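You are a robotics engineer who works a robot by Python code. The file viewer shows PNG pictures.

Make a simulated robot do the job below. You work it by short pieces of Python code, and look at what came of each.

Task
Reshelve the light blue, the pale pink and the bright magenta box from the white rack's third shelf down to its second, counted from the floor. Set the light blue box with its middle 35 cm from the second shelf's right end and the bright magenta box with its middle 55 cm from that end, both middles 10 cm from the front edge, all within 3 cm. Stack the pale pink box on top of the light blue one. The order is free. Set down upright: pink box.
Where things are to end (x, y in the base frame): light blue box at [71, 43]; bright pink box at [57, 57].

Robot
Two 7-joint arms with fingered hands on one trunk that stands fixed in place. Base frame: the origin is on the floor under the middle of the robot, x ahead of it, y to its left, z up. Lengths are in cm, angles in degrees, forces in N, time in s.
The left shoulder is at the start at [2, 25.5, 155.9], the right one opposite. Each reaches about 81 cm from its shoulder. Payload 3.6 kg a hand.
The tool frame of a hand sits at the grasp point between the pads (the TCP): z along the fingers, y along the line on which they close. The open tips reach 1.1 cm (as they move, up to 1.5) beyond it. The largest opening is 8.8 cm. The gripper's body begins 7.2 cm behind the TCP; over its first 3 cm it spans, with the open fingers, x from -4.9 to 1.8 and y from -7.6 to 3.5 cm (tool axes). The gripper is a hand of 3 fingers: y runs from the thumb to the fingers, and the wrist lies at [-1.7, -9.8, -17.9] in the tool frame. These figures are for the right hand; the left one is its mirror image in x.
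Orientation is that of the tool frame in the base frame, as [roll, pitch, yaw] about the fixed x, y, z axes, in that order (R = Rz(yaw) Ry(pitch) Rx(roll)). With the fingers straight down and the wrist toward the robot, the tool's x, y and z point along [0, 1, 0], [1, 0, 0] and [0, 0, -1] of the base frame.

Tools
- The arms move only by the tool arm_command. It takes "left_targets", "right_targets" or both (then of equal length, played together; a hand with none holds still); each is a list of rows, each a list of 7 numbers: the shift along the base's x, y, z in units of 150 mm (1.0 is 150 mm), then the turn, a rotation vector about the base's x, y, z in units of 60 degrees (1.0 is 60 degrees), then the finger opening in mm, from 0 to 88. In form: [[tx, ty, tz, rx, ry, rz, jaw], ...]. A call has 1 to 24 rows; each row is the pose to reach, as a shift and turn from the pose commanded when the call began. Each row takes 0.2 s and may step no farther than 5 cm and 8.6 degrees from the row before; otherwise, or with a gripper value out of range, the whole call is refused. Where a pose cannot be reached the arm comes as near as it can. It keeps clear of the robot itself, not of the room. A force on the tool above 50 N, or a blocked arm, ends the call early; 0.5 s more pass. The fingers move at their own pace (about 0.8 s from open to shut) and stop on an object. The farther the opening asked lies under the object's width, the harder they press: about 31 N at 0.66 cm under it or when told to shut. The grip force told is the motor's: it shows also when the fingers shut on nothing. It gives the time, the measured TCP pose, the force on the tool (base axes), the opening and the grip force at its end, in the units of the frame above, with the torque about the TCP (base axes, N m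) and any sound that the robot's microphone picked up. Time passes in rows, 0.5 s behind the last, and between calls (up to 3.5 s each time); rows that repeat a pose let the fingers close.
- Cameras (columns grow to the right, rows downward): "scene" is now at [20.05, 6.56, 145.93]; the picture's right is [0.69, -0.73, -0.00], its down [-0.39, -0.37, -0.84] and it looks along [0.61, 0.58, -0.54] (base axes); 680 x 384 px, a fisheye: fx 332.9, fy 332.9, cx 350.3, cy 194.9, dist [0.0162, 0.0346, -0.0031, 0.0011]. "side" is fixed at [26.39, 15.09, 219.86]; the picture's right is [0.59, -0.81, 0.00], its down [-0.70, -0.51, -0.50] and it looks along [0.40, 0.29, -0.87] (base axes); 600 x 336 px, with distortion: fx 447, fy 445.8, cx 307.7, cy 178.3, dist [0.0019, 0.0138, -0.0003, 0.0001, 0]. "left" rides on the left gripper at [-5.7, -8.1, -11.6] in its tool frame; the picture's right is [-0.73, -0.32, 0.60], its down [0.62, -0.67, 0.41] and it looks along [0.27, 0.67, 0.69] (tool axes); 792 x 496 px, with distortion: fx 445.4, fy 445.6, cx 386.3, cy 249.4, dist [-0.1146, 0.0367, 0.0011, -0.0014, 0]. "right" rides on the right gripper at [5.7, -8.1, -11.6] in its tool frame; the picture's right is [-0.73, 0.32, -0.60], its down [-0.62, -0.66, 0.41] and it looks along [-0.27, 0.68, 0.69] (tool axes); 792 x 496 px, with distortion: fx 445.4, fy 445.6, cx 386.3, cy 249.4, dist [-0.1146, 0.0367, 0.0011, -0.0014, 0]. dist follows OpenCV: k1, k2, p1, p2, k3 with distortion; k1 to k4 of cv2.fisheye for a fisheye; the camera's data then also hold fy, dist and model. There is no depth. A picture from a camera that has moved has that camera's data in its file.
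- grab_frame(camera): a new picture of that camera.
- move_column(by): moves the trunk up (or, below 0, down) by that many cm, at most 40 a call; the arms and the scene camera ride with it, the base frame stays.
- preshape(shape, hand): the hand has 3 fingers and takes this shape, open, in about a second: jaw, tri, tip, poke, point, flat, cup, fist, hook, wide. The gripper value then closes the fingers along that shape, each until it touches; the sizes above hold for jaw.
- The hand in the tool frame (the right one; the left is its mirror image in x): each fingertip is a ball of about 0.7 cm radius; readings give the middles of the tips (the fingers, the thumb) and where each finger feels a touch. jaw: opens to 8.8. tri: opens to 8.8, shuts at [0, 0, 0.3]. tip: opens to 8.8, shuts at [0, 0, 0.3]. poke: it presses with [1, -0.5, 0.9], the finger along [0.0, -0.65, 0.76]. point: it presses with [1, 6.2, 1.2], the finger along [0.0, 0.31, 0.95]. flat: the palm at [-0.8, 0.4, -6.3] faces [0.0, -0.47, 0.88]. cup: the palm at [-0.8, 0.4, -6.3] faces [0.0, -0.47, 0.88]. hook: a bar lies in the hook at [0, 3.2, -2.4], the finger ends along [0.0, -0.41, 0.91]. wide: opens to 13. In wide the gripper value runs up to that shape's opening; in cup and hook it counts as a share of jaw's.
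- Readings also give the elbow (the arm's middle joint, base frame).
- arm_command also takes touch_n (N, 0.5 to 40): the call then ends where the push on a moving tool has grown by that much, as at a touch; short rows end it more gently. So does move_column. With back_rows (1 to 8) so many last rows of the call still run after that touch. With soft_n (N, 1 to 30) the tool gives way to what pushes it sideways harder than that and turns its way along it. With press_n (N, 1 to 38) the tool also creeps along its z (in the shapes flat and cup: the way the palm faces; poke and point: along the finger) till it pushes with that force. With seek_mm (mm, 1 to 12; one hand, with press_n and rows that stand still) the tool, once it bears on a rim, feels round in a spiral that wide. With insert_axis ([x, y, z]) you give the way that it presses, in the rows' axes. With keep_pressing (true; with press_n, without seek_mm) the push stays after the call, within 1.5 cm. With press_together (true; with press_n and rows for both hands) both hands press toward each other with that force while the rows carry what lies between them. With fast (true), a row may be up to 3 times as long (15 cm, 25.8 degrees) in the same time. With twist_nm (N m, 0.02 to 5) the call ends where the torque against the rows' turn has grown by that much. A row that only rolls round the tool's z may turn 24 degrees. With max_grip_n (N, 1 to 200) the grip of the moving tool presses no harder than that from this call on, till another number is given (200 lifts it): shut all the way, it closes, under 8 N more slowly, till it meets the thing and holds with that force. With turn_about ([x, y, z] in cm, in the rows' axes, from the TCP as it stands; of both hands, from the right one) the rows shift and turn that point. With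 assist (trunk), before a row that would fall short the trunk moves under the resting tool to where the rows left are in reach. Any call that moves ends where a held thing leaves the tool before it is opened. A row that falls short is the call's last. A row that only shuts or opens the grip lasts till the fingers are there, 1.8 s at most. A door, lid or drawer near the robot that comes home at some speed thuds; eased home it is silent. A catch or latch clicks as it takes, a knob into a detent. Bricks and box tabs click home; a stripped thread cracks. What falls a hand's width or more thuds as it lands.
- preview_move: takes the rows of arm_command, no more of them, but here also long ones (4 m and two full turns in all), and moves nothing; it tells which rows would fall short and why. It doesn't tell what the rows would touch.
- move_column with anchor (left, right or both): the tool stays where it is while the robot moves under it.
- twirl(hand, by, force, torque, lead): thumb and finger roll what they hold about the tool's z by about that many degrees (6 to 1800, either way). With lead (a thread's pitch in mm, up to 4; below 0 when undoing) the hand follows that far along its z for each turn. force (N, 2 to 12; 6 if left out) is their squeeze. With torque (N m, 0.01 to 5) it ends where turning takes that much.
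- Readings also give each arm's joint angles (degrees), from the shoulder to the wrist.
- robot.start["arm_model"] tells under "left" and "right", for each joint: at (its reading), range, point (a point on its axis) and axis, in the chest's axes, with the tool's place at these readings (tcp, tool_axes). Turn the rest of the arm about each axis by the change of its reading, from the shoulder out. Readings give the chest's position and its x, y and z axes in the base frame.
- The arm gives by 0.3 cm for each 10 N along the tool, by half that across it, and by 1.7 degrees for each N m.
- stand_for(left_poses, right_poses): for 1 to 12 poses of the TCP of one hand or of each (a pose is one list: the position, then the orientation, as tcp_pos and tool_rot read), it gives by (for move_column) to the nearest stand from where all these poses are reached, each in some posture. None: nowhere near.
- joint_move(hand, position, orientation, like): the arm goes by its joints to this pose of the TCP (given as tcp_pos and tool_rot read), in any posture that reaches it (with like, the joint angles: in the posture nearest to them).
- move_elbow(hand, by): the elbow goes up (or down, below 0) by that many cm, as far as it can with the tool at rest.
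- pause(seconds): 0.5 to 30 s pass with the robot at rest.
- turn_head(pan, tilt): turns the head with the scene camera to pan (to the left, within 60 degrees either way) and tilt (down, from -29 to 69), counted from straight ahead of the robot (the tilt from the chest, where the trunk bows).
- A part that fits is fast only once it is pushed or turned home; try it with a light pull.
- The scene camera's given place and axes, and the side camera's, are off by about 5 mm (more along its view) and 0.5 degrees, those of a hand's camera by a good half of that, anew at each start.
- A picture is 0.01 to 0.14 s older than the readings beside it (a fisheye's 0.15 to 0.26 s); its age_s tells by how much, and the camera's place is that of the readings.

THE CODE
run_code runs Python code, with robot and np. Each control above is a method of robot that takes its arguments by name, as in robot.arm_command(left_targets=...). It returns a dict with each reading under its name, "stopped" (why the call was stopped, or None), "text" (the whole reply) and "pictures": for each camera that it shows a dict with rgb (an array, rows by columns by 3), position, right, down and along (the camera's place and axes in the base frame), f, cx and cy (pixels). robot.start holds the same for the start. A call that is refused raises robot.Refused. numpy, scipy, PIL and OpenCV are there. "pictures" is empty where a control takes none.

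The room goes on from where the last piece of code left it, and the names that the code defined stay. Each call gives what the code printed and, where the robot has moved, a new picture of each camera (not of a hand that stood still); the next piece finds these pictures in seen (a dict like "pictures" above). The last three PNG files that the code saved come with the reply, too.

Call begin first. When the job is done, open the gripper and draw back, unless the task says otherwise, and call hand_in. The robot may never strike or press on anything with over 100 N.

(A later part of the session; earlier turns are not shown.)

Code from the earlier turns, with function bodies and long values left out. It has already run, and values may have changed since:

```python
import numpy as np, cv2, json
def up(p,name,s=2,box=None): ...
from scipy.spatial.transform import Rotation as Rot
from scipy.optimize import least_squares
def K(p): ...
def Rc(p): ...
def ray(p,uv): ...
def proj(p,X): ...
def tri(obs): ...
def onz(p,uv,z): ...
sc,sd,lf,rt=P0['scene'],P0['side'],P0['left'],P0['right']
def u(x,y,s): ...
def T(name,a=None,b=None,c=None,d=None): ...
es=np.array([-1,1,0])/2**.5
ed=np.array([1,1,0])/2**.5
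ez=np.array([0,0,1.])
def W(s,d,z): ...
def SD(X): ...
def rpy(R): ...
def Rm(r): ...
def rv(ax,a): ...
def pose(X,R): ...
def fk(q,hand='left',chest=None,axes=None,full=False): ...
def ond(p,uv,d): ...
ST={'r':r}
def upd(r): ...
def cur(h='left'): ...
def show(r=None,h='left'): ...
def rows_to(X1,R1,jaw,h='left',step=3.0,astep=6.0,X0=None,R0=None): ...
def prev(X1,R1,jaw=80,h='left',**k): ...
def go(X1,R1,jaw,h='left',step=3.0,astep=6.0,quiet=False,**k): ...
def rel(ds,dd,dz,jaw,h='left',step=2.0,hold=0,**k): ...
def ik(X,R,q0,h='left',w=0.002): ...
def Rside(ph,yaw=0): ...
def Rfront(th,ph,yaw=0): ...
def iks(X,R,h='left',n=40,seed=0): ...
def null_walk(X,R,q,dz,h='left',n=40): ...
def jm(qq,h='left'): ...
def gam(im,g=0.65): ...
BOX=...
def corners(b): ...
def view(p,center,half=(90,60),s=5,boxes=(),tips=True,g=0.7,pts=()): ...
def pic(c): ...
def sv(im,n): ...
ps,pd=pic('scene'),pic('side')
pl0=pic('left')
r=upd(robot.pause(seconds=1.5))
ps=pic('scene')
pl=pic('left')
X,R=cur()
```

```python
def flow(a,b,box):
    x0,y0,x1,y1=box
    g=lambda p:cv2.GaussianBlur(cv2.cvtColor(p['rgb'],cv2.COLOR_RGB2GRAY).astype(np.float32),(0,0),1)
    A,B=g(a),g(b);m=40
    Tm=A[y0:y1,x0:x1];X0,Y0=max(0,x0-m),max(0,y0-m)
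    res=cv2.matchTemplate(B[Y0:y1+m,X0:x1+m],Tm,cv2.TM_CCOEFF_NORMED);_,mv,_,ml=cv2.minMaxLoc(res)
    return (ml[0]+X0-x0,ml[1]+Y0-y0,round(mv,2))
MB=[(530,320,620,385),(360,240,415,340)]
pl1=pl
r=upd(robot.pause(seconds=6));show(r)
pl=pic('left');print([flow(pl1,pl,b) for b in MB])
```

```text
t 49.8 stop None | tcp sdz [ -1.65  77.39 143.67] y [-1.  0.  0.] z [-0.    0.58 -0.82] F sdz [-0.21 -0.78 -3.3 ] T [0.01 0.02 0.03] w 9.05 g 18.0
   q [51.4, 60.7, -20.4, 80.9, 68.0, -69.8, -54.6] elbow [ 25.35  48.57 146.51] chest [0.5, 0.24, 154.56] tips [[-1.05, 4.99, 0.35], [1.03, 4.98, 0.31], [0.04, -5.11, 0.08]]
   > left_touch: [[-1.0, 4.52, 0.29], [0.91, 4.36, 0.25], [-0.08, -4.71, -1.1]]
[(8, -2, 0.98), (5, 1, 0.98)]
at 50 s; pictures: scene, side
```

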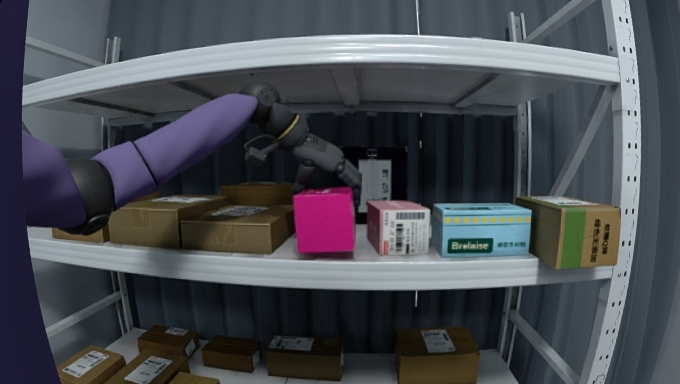

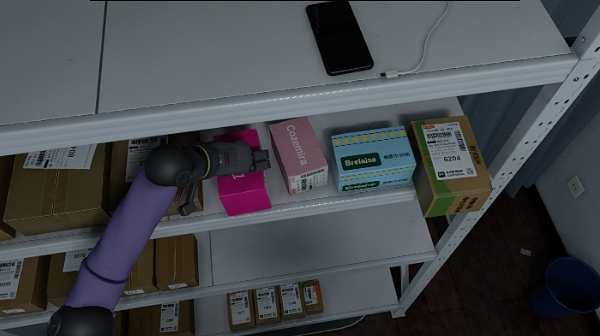

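```python
for i in range(3):
    r=upd(robot.pause(seconds=4));print(r['left_touch'],r['left_fingertips'],r['left_width'],r['left_finger_force'],r['left_mean force'])
    pl=pic('left');print([flow(pl1,pl,b) for b in MB])
ps=pic('scene');X,R=cur()
sv(view(ps,X+[0,0,0],(80,70),8,[]),'a.png')
sv(np.hstack([gam(pl1['rgb'],.5),gam(pl['rgb'],.5)]),'b.png')
```

```text
[[-1.0, 4.56, 0.34], [0.88, 4.41, 0.28], [-0.11, -4.71, -1.26]] [[-1.05, 4.99, 0.35], [1.03, 4.98, 0.31], [0.04, -5.11, 0.08]] 9.05 18.5 [0.02, -0.03, -2.87]
[(8, -2, 0.98), (5, 1, 0.98)]
[[-1.02, 4.45, 0.37], [0.85, 4.43, 0.31], [-0.16, -4.7, -1.17]] [[-1.05, 4.99, 0.35], [1.03, 4.98, 0.31], [0.04, -5.11, 0.08]] 9.05 18.3 [-0.08, 0.01, -2.88]
[(8, -2, 0.98), (5, 1, 0.98)]
[[-1.06, 4.49, 0.32], [0.93, 4.36, 0.3], [-0.06, -4.7, -1.19]] [[-1.05, 4.99, 0.35], [1.03, 4.98, 0.31], [0.04, -5.11, 0.08]] 9.05 18.3 [0.02, 0.08, -2.91]
[(8, -2, 0.98), (5, 1, 0.98)]
crop 246 126 8
at 62 s; pictures: scene, side, a.png, b.png
```

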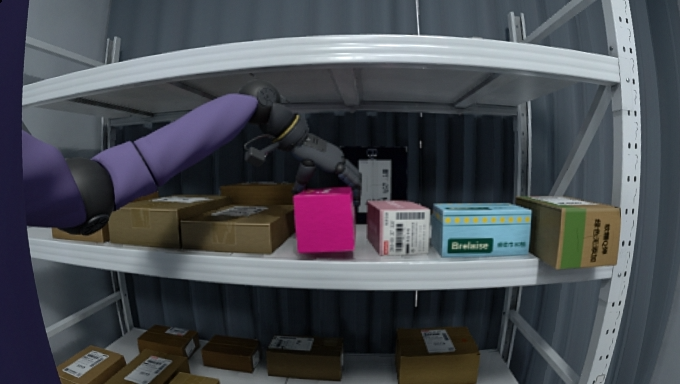

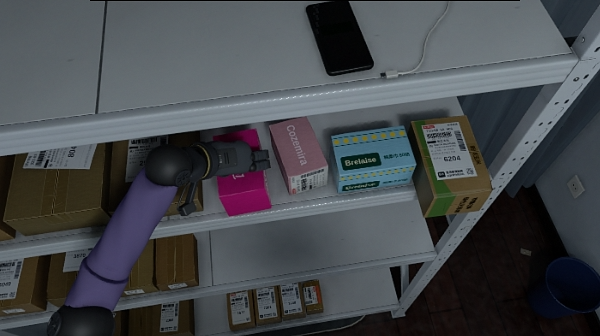

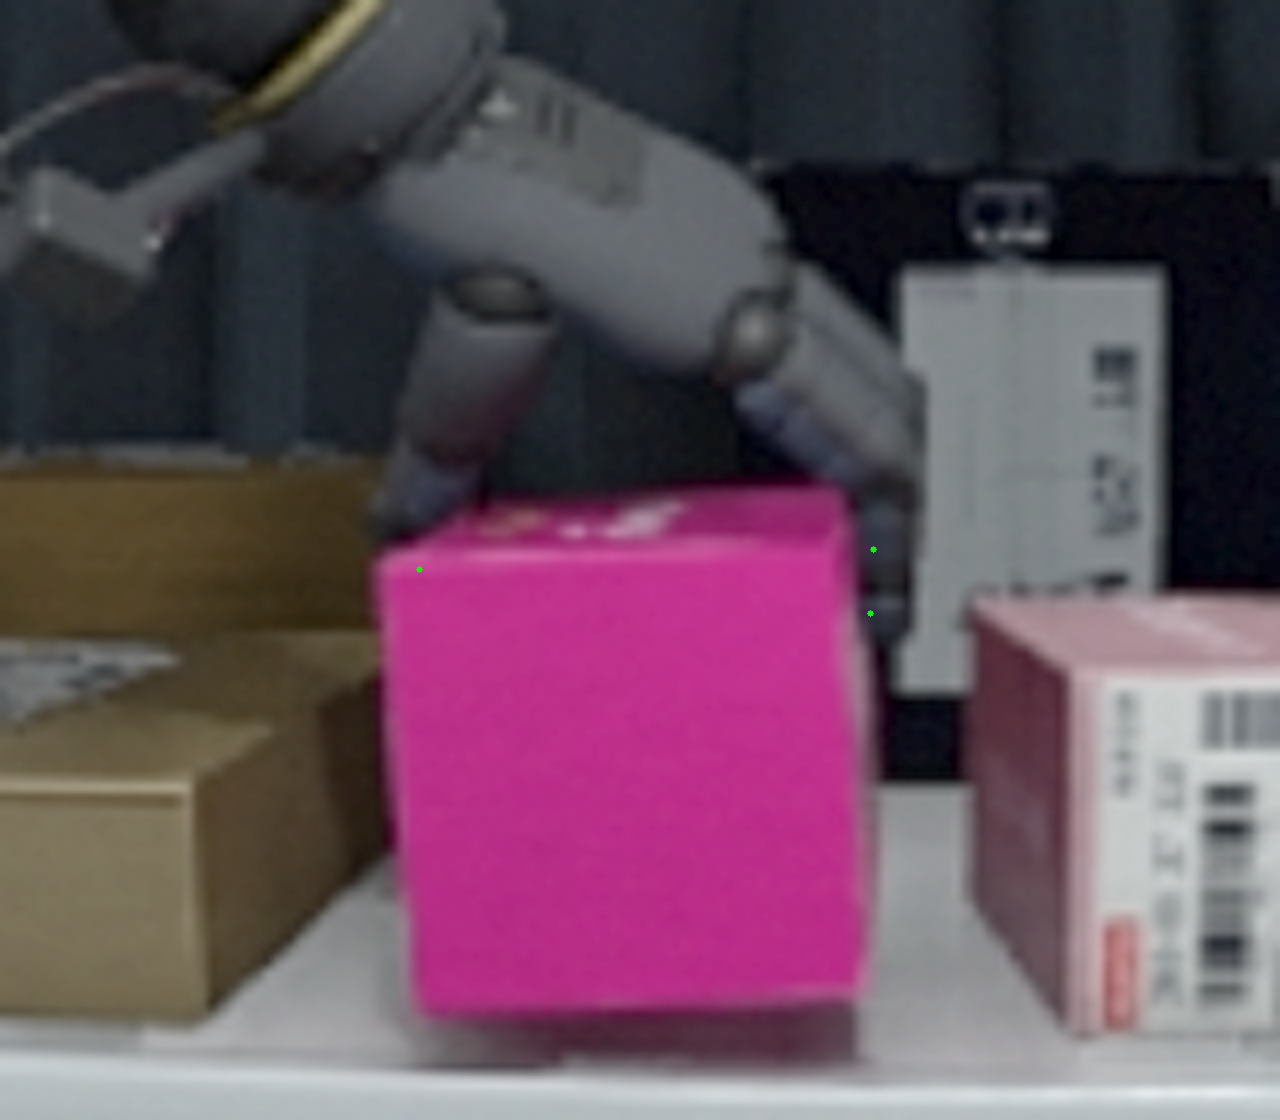

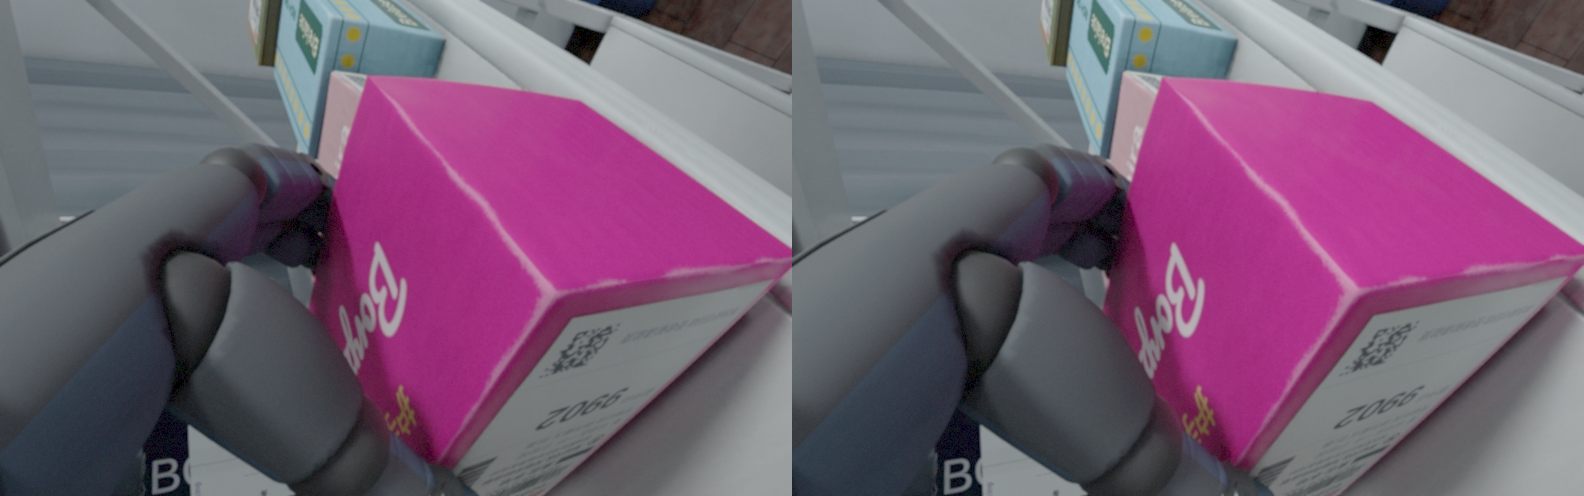

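```python
pl2=pl
rows=[]
for k in range(3):
    for v in (W(0,-2.5,0),W(0,-2.5,0),W(0,0,0),W(0,0,0),W(0,0,0.9),W(0,0,-0.4),W(0,0,0)):
        rows.append([float(a) for a in v/15]+[0,0,0,60])
r=upd(robot.arm_command(left_targets=rows));show(r)
pl=pic('left');print([flow(pl1,pl,b) for b in MB])
```

```text
t 66.4 stop None | tcp sdz [ -1.62  77.52 143.7 ] y [-1.  0.  0.] z [-0.    0.58 -0.82] F sdz [-0.07 -0.21 -3.6 ] T [ 0.   -0.01 -0.01] w 9.05 g 17.4
   q [51.3, 60.5, -20.1, 80.7, 67.9, -70.0, -54.9] elbow [ 25.22  48.54 146.91] chest [0.49, 0.23, 154.56] tips [[-1.05, 4.99, 0.35], [1.03, 4.98, 0.31], [0.04, -5.11, 0.08]]
   > left_touch: [[-0.93, 4.56, 0.37], [0.9, 4.32, 0.37], [-0.07, -4.69, -1.25]]
   > left joints allow a turn about the tool's z of: [120.0, -240.0]
[(8, -1, 0.98), (5, 2, 0.99)]
at 66 s; pictures: scene, side
```

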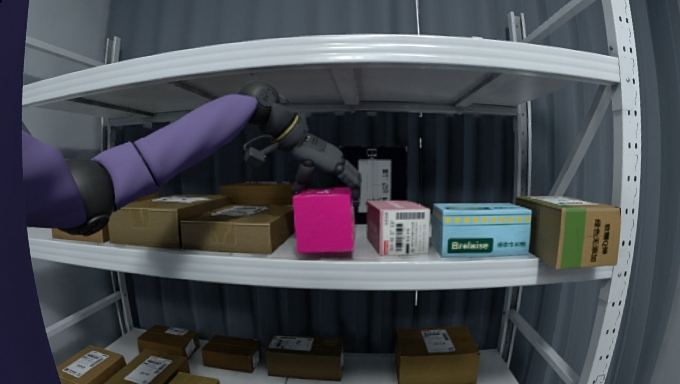

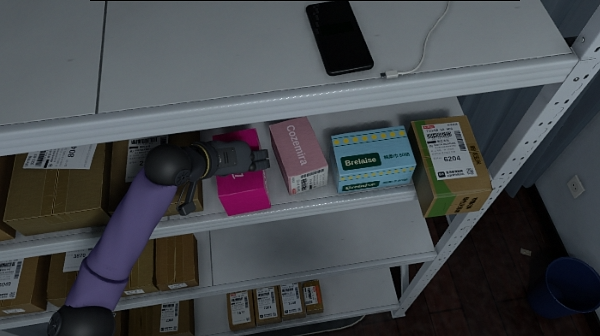

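```python
rel(0.8,-19.5,0,60,step=1.3)
pl=pic('left');print([flow(pl1,pl,b) for b in MB])
upd(robot.turn_head(pan=45,tilt=20))
r=upd(robot.move_column(by=-8));show(r)
pl=pic('left');print([flow(pl1,pl,b) for b in MB]);print(r['chest axes'])
```

```text
t 70.0 stop None | tcp sdz [ -0.77  57.88 143.54] y [-1.  0.  0.] z [-0.    0.58 -0.82] F sdz [ 0.71 -0.42 -3.5 ] T [-0.01  0.02  0.  ] w 9.05 g 18.0
   q [20.3, 96.2, -13.2, 130.5, 68.4, -51.0, -7.5] elbow [ 37.33  42.62 157.97] chest [0.28, 0.31, 154.56] tips [[-1.05, 4.99, 0.35], [1.03, 4.98, 0.31], [0.04, -5.11, 0.08]]
   > left_touch: [[-1.04, 4.48, 0.35], [0.93, 4.38, 0.34], [-0.19, -4.72, -1.3]]
   > left joints allow a turn about the tool's z of: [200.0, -90.0]
[(7, 0, 0.98), (5, 1, 0.93)]
t 72.7 stop None | tcp sdz [ -0.75  57.97 135.75] y [-1.  0.  0.] z [ 0.    0.58 -0.82] F sdz [-0.35  0.64 -3.8 ] T [-0.03  0.   -0.05] w 9.08 g 18.0
   q [21.4, 96.8, -14.2, 130.8, 68.5, -50.6, -7.2] elbow [ 37.28  42.72 150.47] chest [0.52, 0.18, 146.57] tips [[-1.05, 4.99, 0.35], [1.03, 4.98, 0.31], [-0.19, -5.15, 0.0]]
   > left_touch: [[-1.09, 4.51, 0.33], [0.91, 4.44, 0.26], [-0.09, -4.66, -1.19]]
[(9, -4, 0.98), (6, 0, 0.89)]
[[1.0, 0.0, -0.007], [0.0, 1.0, -0.0016], [0.007, 0.0016, 1.0]]
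at 73 s; pictures: scene, right, left, side
```

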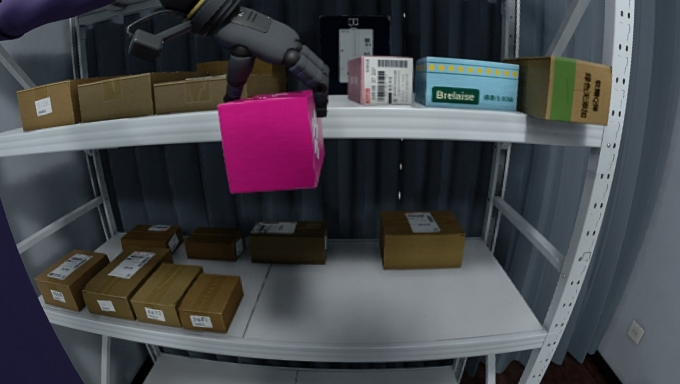

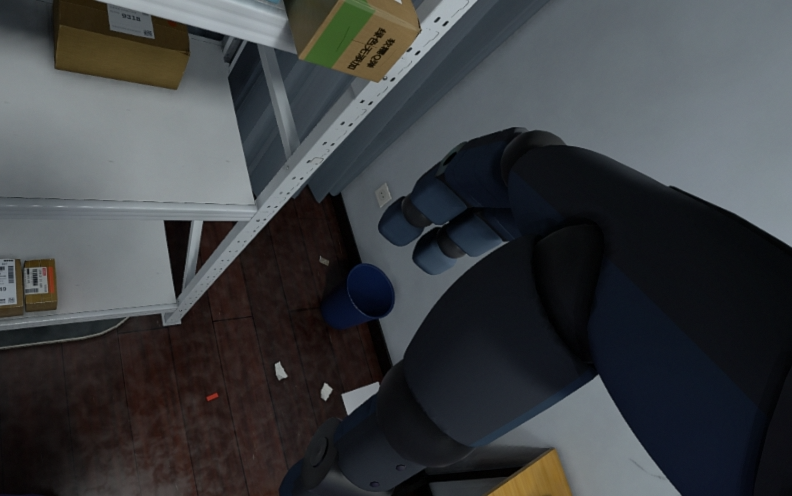

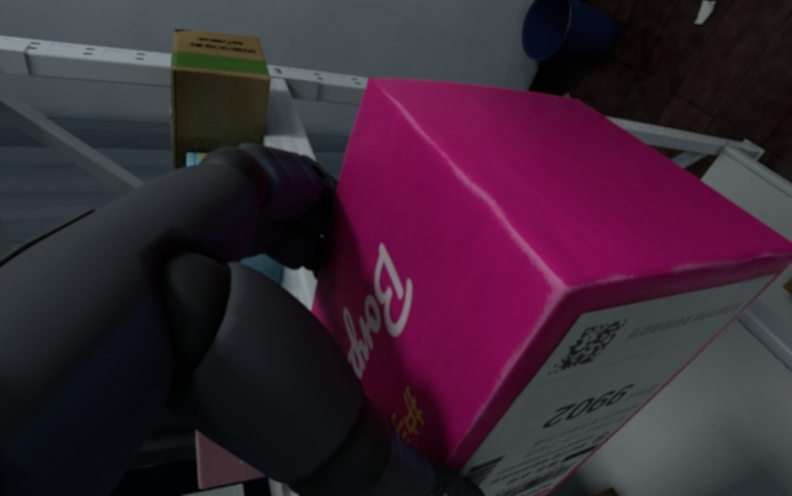

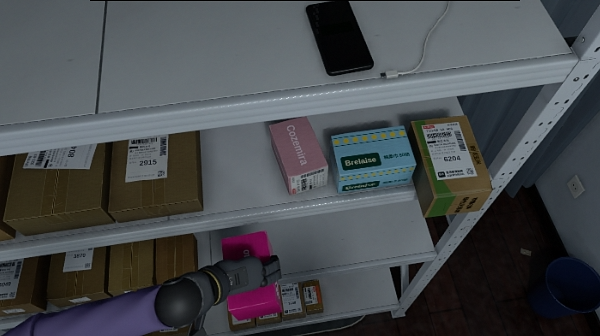

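```python
r=upd(robot.move_column(by=-20));show(r)
pl=pic('left');print([flow(pl1,pl,b) for b in MB])
if r['stopped'] is None and SD(r['left_tcp_pos'])[1]<60:
    r=upd(robot.move_column(by=-19.5));show(r)
    pl=pic('left');print([flow(pl1,pl,b) for b in MB]);print(r['chest axes'])
    prev(W(0,80.4,95),Rside(35),60)
```

```text
t 75.7 stop None | tcp sdz [ -0.77  57.92 115.65] y [-1.  0.  0.] z [-0.    0.58 -0.82] F sdz [ 0.71  0.28 -3.7 ] T [-0.08 -0.06 -0.02] w 9.06 g 18.2
   q [29.2, 106.4, -23.1, 134.7, 69.0, -42.1, -2.7] elbow [ 36.96  41.75 134.57] chest [2.49, 0.15, 126.61] tips [[-1.02, 4.95, 0.43], [1.03, 4.87, 0.35], [-0.08, -5.27, 0.02]]
   > left_touch: [[-1.04, 4.55, 0.44], [0.86, 4.48, 0.41], [-0.17, -4.68, -1.17]]
[(9, -1, 0.98), (6, 2, 0.81)]
t 78.7 stop None | tcp sdz [-0.67 57.86 96.15] y [-1.  0. -0.] z [ 0.    0.57 -0.82] F sdz [-0.35  0.78 -4.2 ] T [-0.01 -0.01  0.03] w 9.03 g 18.0
   q [44.2, 125.4, -36.1, 144.1, 68.4, -26.2, 3.5] elbow [ 34.17  39.03 122.09] chest [8.36, 0.09, 107.11] tips [[-1.02, 4.95, 0.43], [1.03, 4.87, 0.35], [-0.08, -5.27, 0.02]]
   > left_touch: [[-1.03, 4.5, 0.38], [0.88, 4.4, 0.38], [-0.1, -4.69, -1.26]]
[(9, -1, 0.98), (6, 2, 0.78)]
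[[0.9772, -0.0003, -0.2123], [0.0, 1.0, -0.0015], [0.2123, 0.0015, 0.9772]]
8 every row is in reach
left fingertips at the last pose, as now bent (base frame): [[60.1, 52.9, 94.1], [61.3, 54.1, 95.2], [53.2, 60.5, 94.9]]
at 79 s; pictures: scene, right, left, side
```

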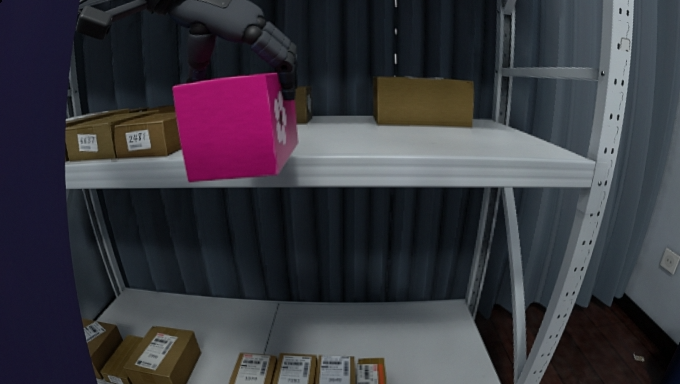

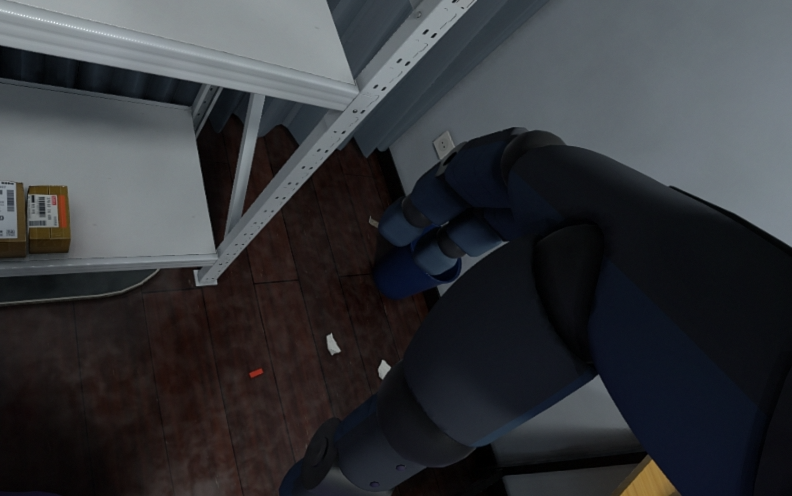

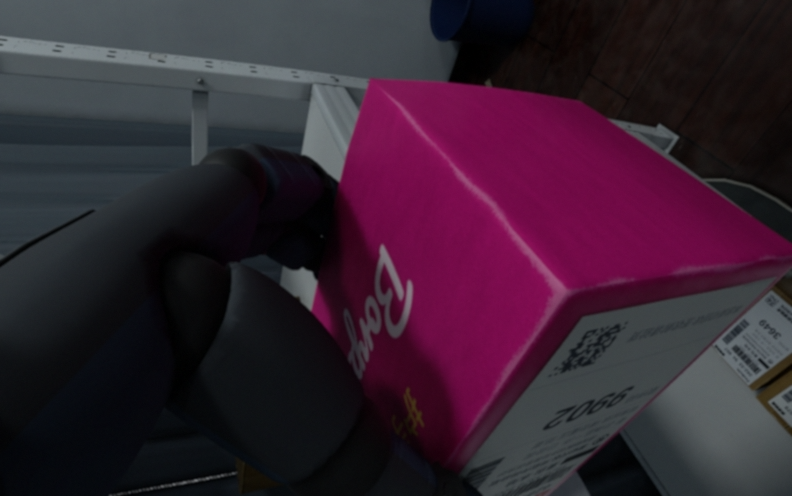

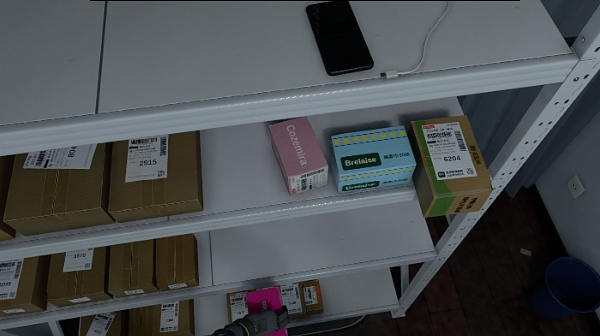

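```python
ps=pic('scene');pl=pic('left');pr=pic('right');X,R=cur()
sv(view(ps,X+[0,0,-3],(90,80),7,[]),'a.png')
sv(view(ps,W(-45,75,84),(110,80),7,[],tips=False),'b.png')
sv(view(pr,W(-50,72,84),(150,80),5,[],tips=False),'c.png')
```

```text
crop 154 36 7
crop 422 81 7
crop 174 4 5
at 79 s; pictures: a.png, b.png, c.png
```

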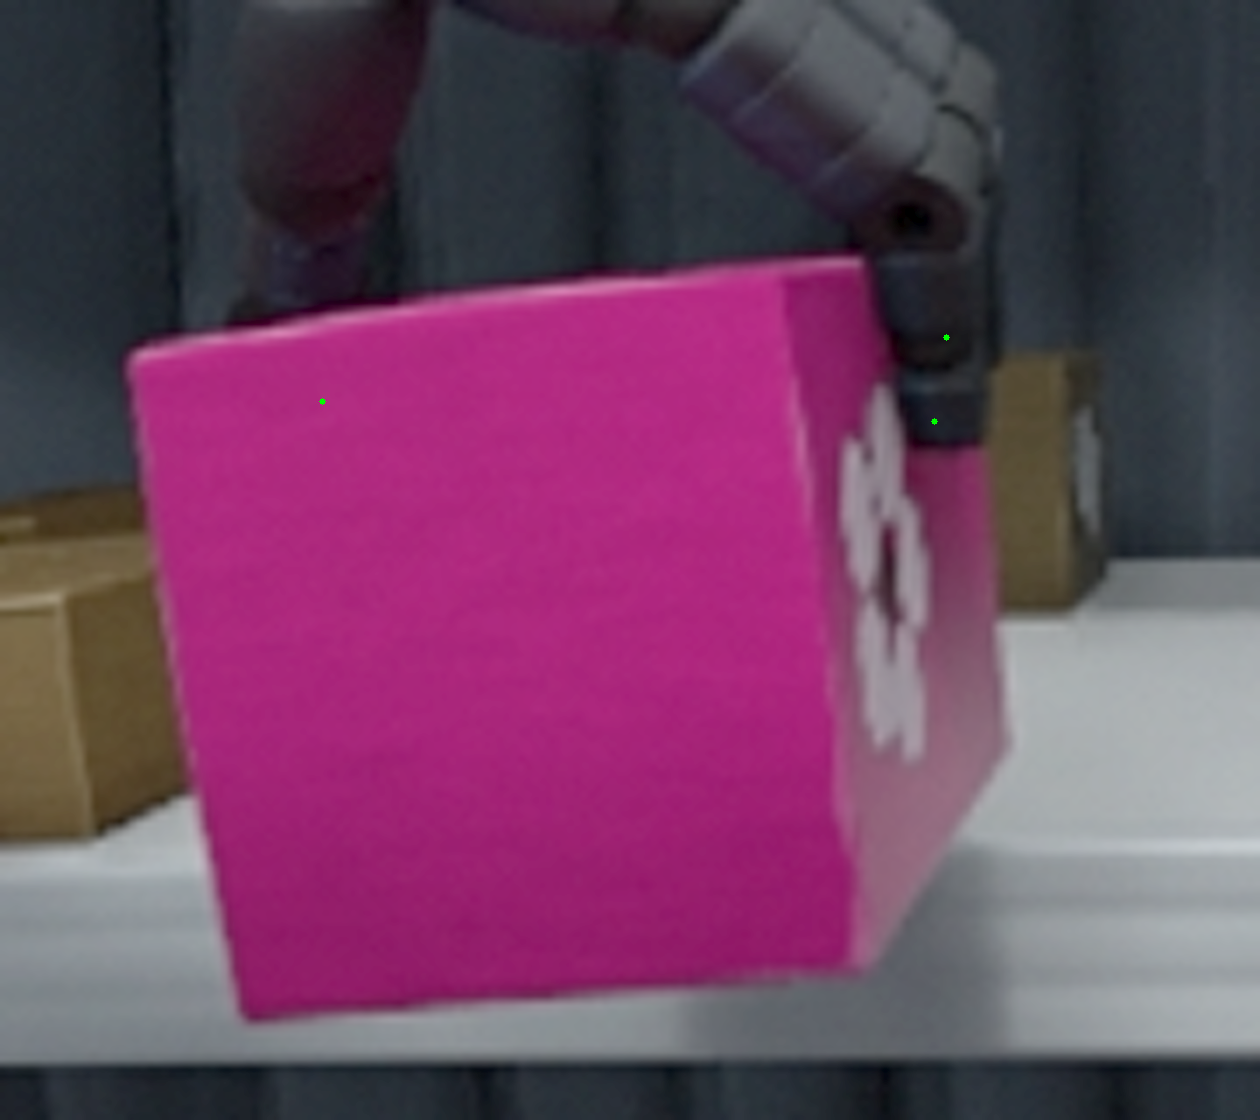

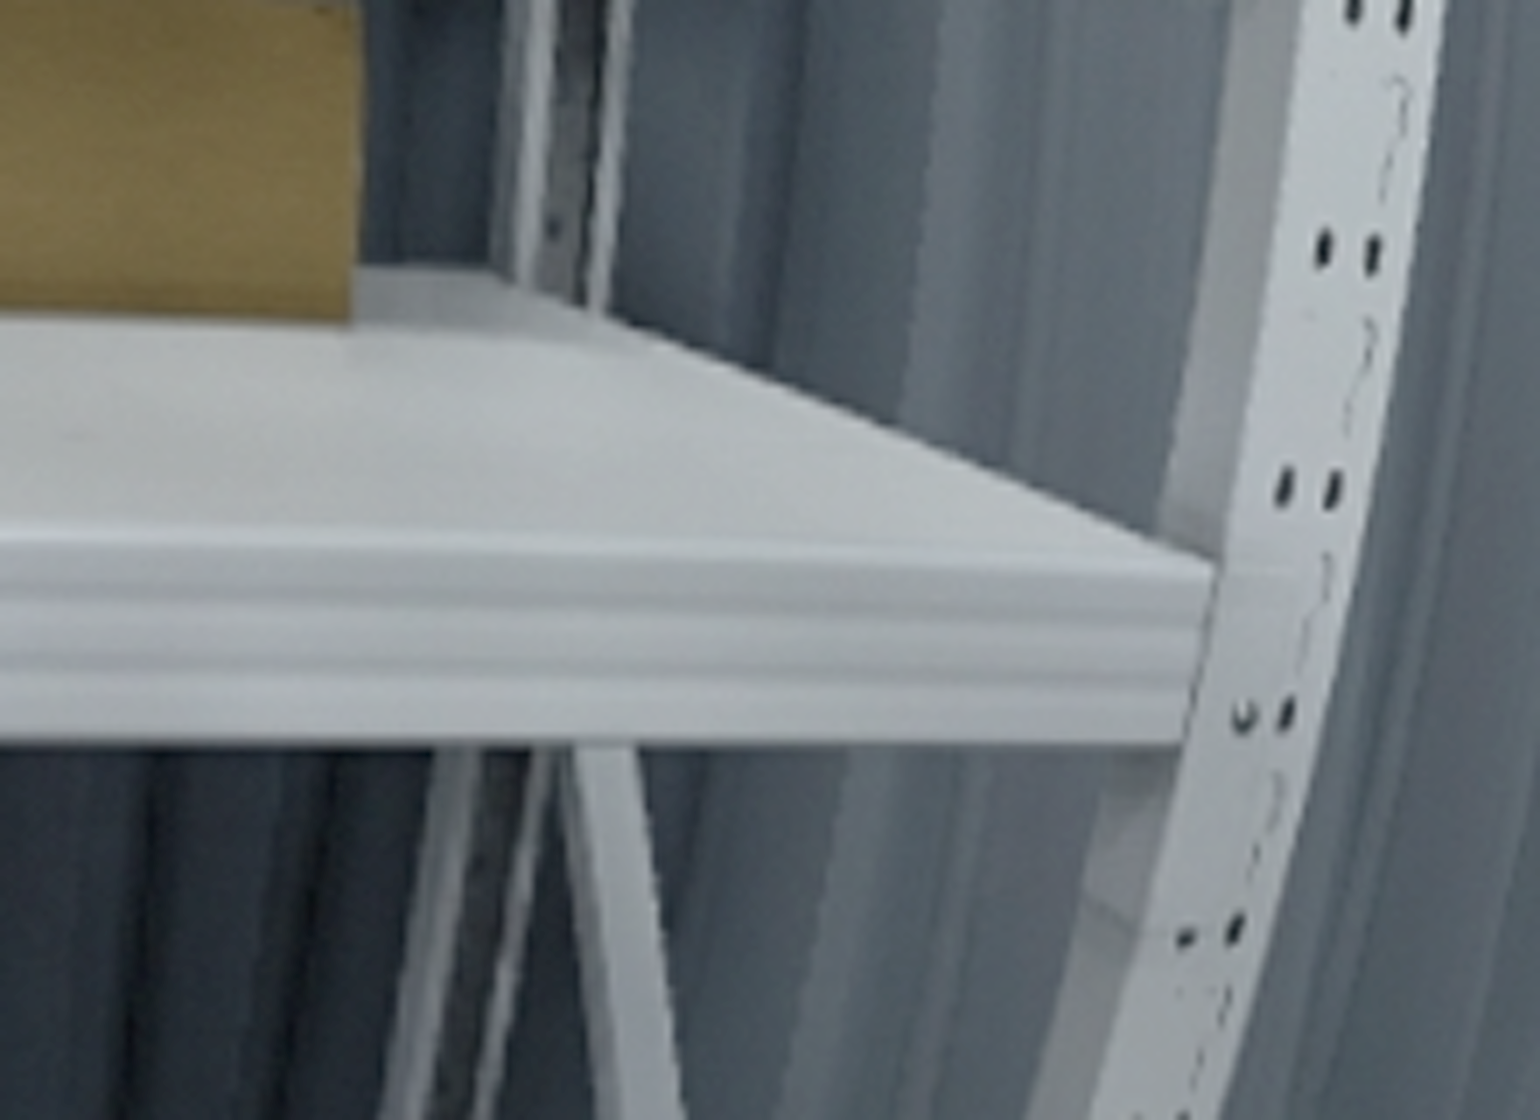

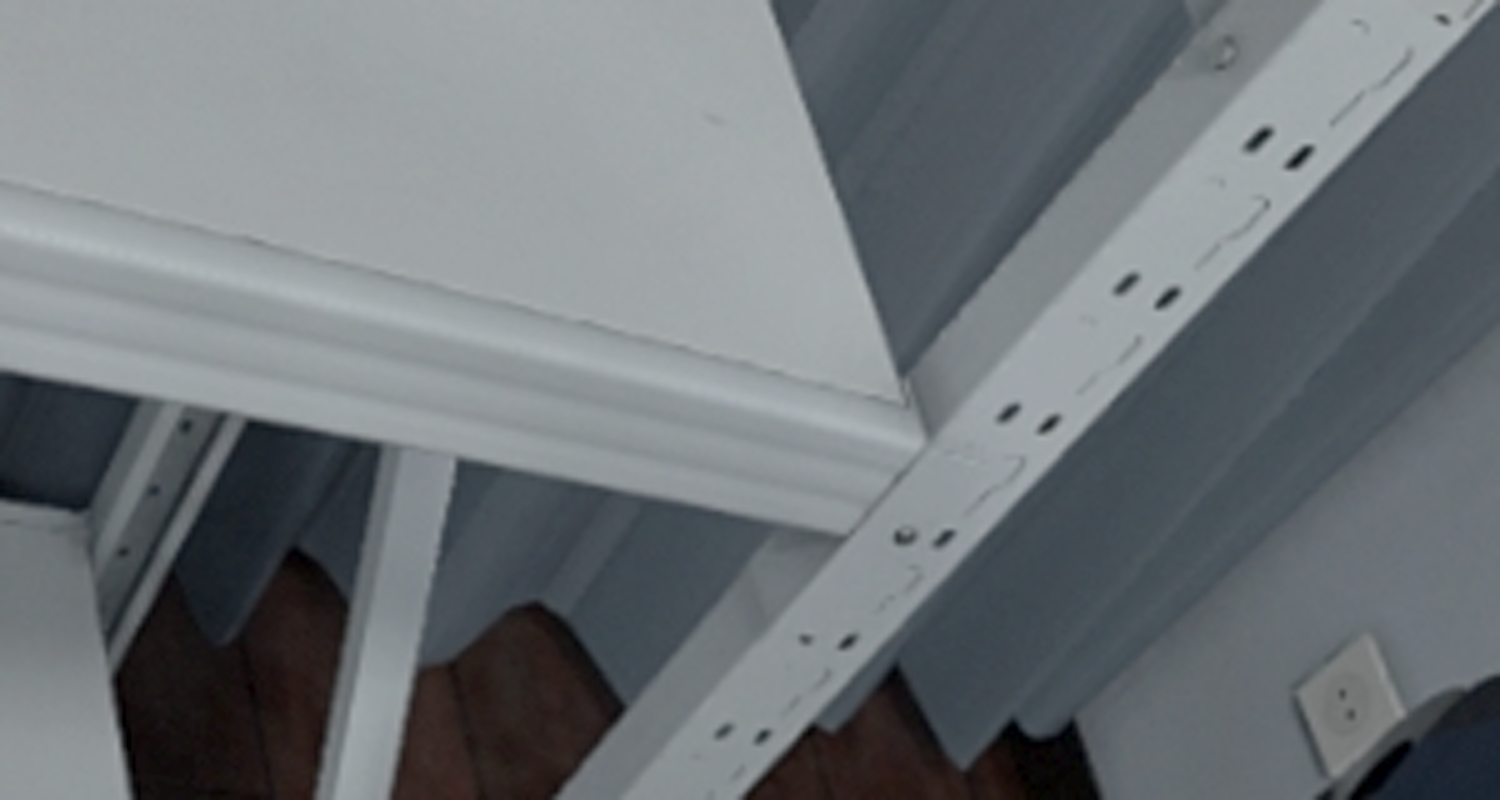

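```python
def cu(x,y,x0,y0,s): return ((x+.5)/s-.5+x0,(y+.5)/s-.5+y0)
X2,e=tri([(ps,cu(1216,570,422,81,7)),(pr,cu(925,443,174,4,5)),(sd,u(1092,637,2.5))]);print('shelf2 corner',SD(X2),e)
print('edge',SD(onz(pr,cu(0,235,174,4,5),84.2)),SD(onz(pr,cu(925,443,174,4,5),84.2)))
# corner code: (left +1/right -1, front -1/back +1, bottom -1/top +1)
def fitbox(obs,dims,x0,free_dims=False):
    def f(v):
        Rb=Rot.from_rotvec(v[3]*es+v[4]*ed+v[5]*ez,degrees=True).as_matrix();c=W(*v[:3]);dm=v[6:9]
        out=[]
        for p,uv,k in obs:
            out+=list(proj(p,c+Rb@W(*(np.array(k)*dm/2)))[0]-uv)
        return np.r_[out,(dm-dims)*(3 if free_dims else 100)]
    s=least_squares(f,np.r_[x0,0,0,0,dims]);print('centre',s.x[:3],'turn about s,d,z',s.x[3:6],'dims',s.x[6:],'rms',np.sqrt(np.mean(s.fun**2)).round(2));return s.x
c=lambda x,y:cu(x,y,154,36,7)
obs=[(ps,c(128,352),(1,-1,1)),(ps,c(778,270),(-1,-1,1)),(ps,c(245,1022),(1,-1,-1)),(ps,c(856,968),(-1,-1,-1)),(ps,c(1012,745),(-1,1,-1))]
v=fitbox(obs,np.array([8.9,14.2,9.0]),[-1,58,92])
obs+=[(pl,(370,79),(-1,-1,1)),(pl,(580,99),(-1,-1,-1)),(pl,(563,289),(1,-1,1))]
v=fitbox(obs,np.array([8.9,14.2,9.0]),[-1,58,92],True)
print(SD(cur()[0]))
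```

```text
shelf2 corner [-55.94  71.14  85.17] [0.44, 0.37, 0.27]
edge [-27.28  71.5   84.2 ] [-56.45  71.85  84.2 ]
centre [-0.81 57.5  92.92] turn about s,d,z [-0.8  -3.13  0.55] dims [ 8.9 14.2  9. ] rms 0.47
centre [-0.63 57.94 92.55] turn about s,d,z [ 1.5  -3.84  0.96] dims [ 8.8  14.8   8.94] rms 1.39
[-0.67 57.86 96.15]
at 79 s; pictures: none, as the robot has not moved
```

```python
Rlev=rv(ed,3.3)@Rside(35)
go(W(-0.3,80.8,95.6),Rlev,60,step=1.4)
pl=pic('left');print([flow(pl1,pl,b) for b in MB])
upd(robot.turn_head(pan=48,tilt=5))
```

```text
t 83.0 stop stopped in row 17 (left hand): the held thing left the tool; the commanded pose is now the measured one | tcp sdz [-0.84 80.97 95.83] y [-1.    0.   -0.06] z [ 0.05  0.58 -0.81] F sdz [-2.33  0.21  3.9 ] T [-0.04  0.12  0.02] w 3.3 g 18.3
   q [-6.5, 108.0, 10.4, 89.4, 110.7, -34.5, -57.4] elbow [ 27.55  50.13 115.55] chest [8.46, 0.03, 107.17] tips [[-0.99, 2.73, 0.28], [1.04, 2.73, 0.3], [0.31, -2.12, 0.3]]
   > left_touch: [[-1.03, 2.2, 0.36], -, [-0.1, -2.33, 1.36]]
   > left joints allow a turn about the tool's z of: [140.0, -10.0]
   > stopped in row 17 (left hand): the held thing left the tool; the commanded pose is now the measured one
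[(18, 20, 0.51), (-25, 10, 0.39)]
at 84 s; pictures: scene, left, side
```

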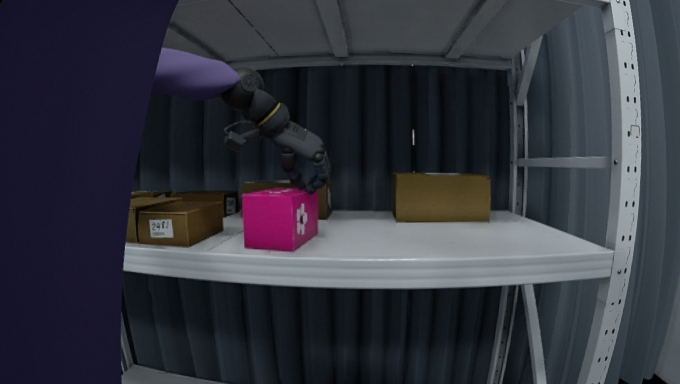

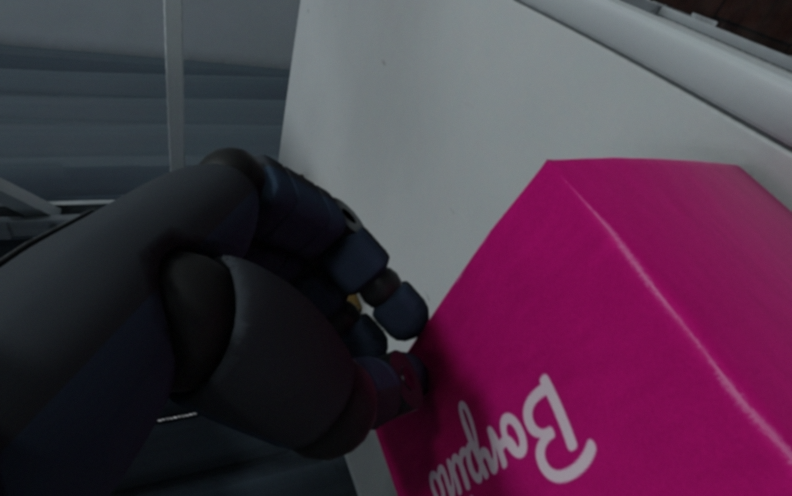

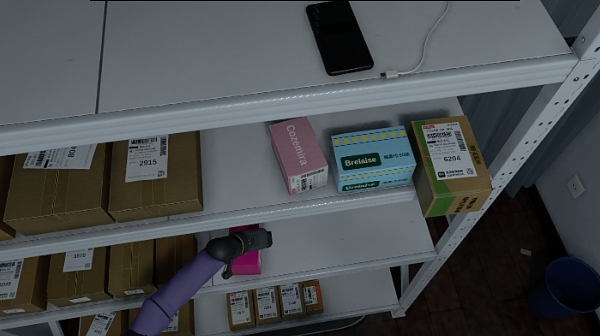

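```python
print(ST['r']['text'])
rel(0,0,3.5,40,step=1)
rel(0,0,0,110,hold=1)
ps=pic('scene');pl=pic('left');pd=pic('side')
sv(view(ps,W(-1,78,91),(80,60),9,[]),'a.png')
sv(view(pd,W(-1,78,91),(60,45),9,[]),'b.png')
sv(gam(cv2.resize(pl['rgb'],None,fx=2,fy=2,interpolation=cv2.INTER_CUBIC)),'c.png')
```

```text
time: 84.2
left_tcp_pos: [57.59, 56.71, 95.66]
left_tool_rot: [-176.0, -35.3, 42.9]
left_contact_force: [0.3, -1.3, 3.2]
left_ft_torque: [-0.04, 0.0, 0.02]
left_width: 0.69
left_finger_force: 5.2
left_shape: wide
left_fingertips: [[-1.07, 0.74, 0.32], [0.96, 0.77, 0.26], [0.03, -1.02, 0.08]]
left_touch: [[-0.99, 0.34, 0.58], -, [-0.32, -1.29, 1.11]]
left_joint angles: [-6.1, 107.7, 10.1, 89.6, 110.6, -34.6, -57.3]
left_elbow: [16.07, 54.99, 115.45]
right_tcp_pos: [34.61, 4.98, 114.46]
right_tool_rot: [-179.6, 0.0, 89.9]
right_contact_force: [0.7, 0.1, -0.5]
right_ft_torque: [0.01, -0.03, 0.02]
right_width: 8.78
right_finger_force: 0.2
right_shape: jaw
right_fingertips: [[0.95, 5.13, 0.29], [-1.04, 5.15, 0.27], [-0.02, -5.18, 0.16]]
right_joint angles: [138.3, 0.9, -67.3, 105.3, -84.4, 112.0, -74.6]
right_elbow: [34.75, -23.36, 126.37]
trunk travel left (down, up): [-21.4, 54.3]
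chest position: [8.44, 0.03, 107.17]
chest axes: [[0.9771, -0.0002, -0.2127], [0.0, 1.0, -0.0011], [0.2127, 0.0011, 0.9771]]
head pan, tilt: [48.0, 5.1]
t 85.4 stop None | tcp sdz [-0.69 80.92 98.99] y [-1.    0.   -0.06] z [ 0.05  0.58 -0.81] F sdz [-0.49  0.07 -0.5 ] T [-0.06  0.02  0.02] w 3.92 g 0.1
   q [-3.7, 108.8, 12.0, 88.0, 112.3, -39.3, -58.1] elbow [ 27.76  49.99 116.45] chest [8.45, 0.08, 107.17] tips [[-0.99, 2.65, 0.32], [0.98, 2.67, 0.32], [-0.01, -2.79, 0.33]]
   > left joints allow a turn about the tool's z of: [140.0, -20.0]
t 86.4 stop None | tcp sdz [-0.71 80.94 98.97] y [-1.    0.   -0.06] z [ 0.05  0.58 -0.81] F sdz [-0.07 -0.21 -0.1 ] T [-0.01 -0.03  0.01] w 10.96 g 0.1
   q [-3.7, 108.9, 12.0, 88.0, 112.3, -39.3, -58.1] elbow [ 27.76  49.99 116.45] chest [8.46, 0.08, 107.17] tips [[-0.94, 6.25, -0.26], [0.94, 6.18, -0.29], [0.04, -6.16, -0.47]]
   > left joints allow a turn about the tool's z of: [140.0, -20.0]
crop 224 153 9
crop 199 209 9
at 86 s; pictures: scene, left, side, a.png, b.png, c.png
```

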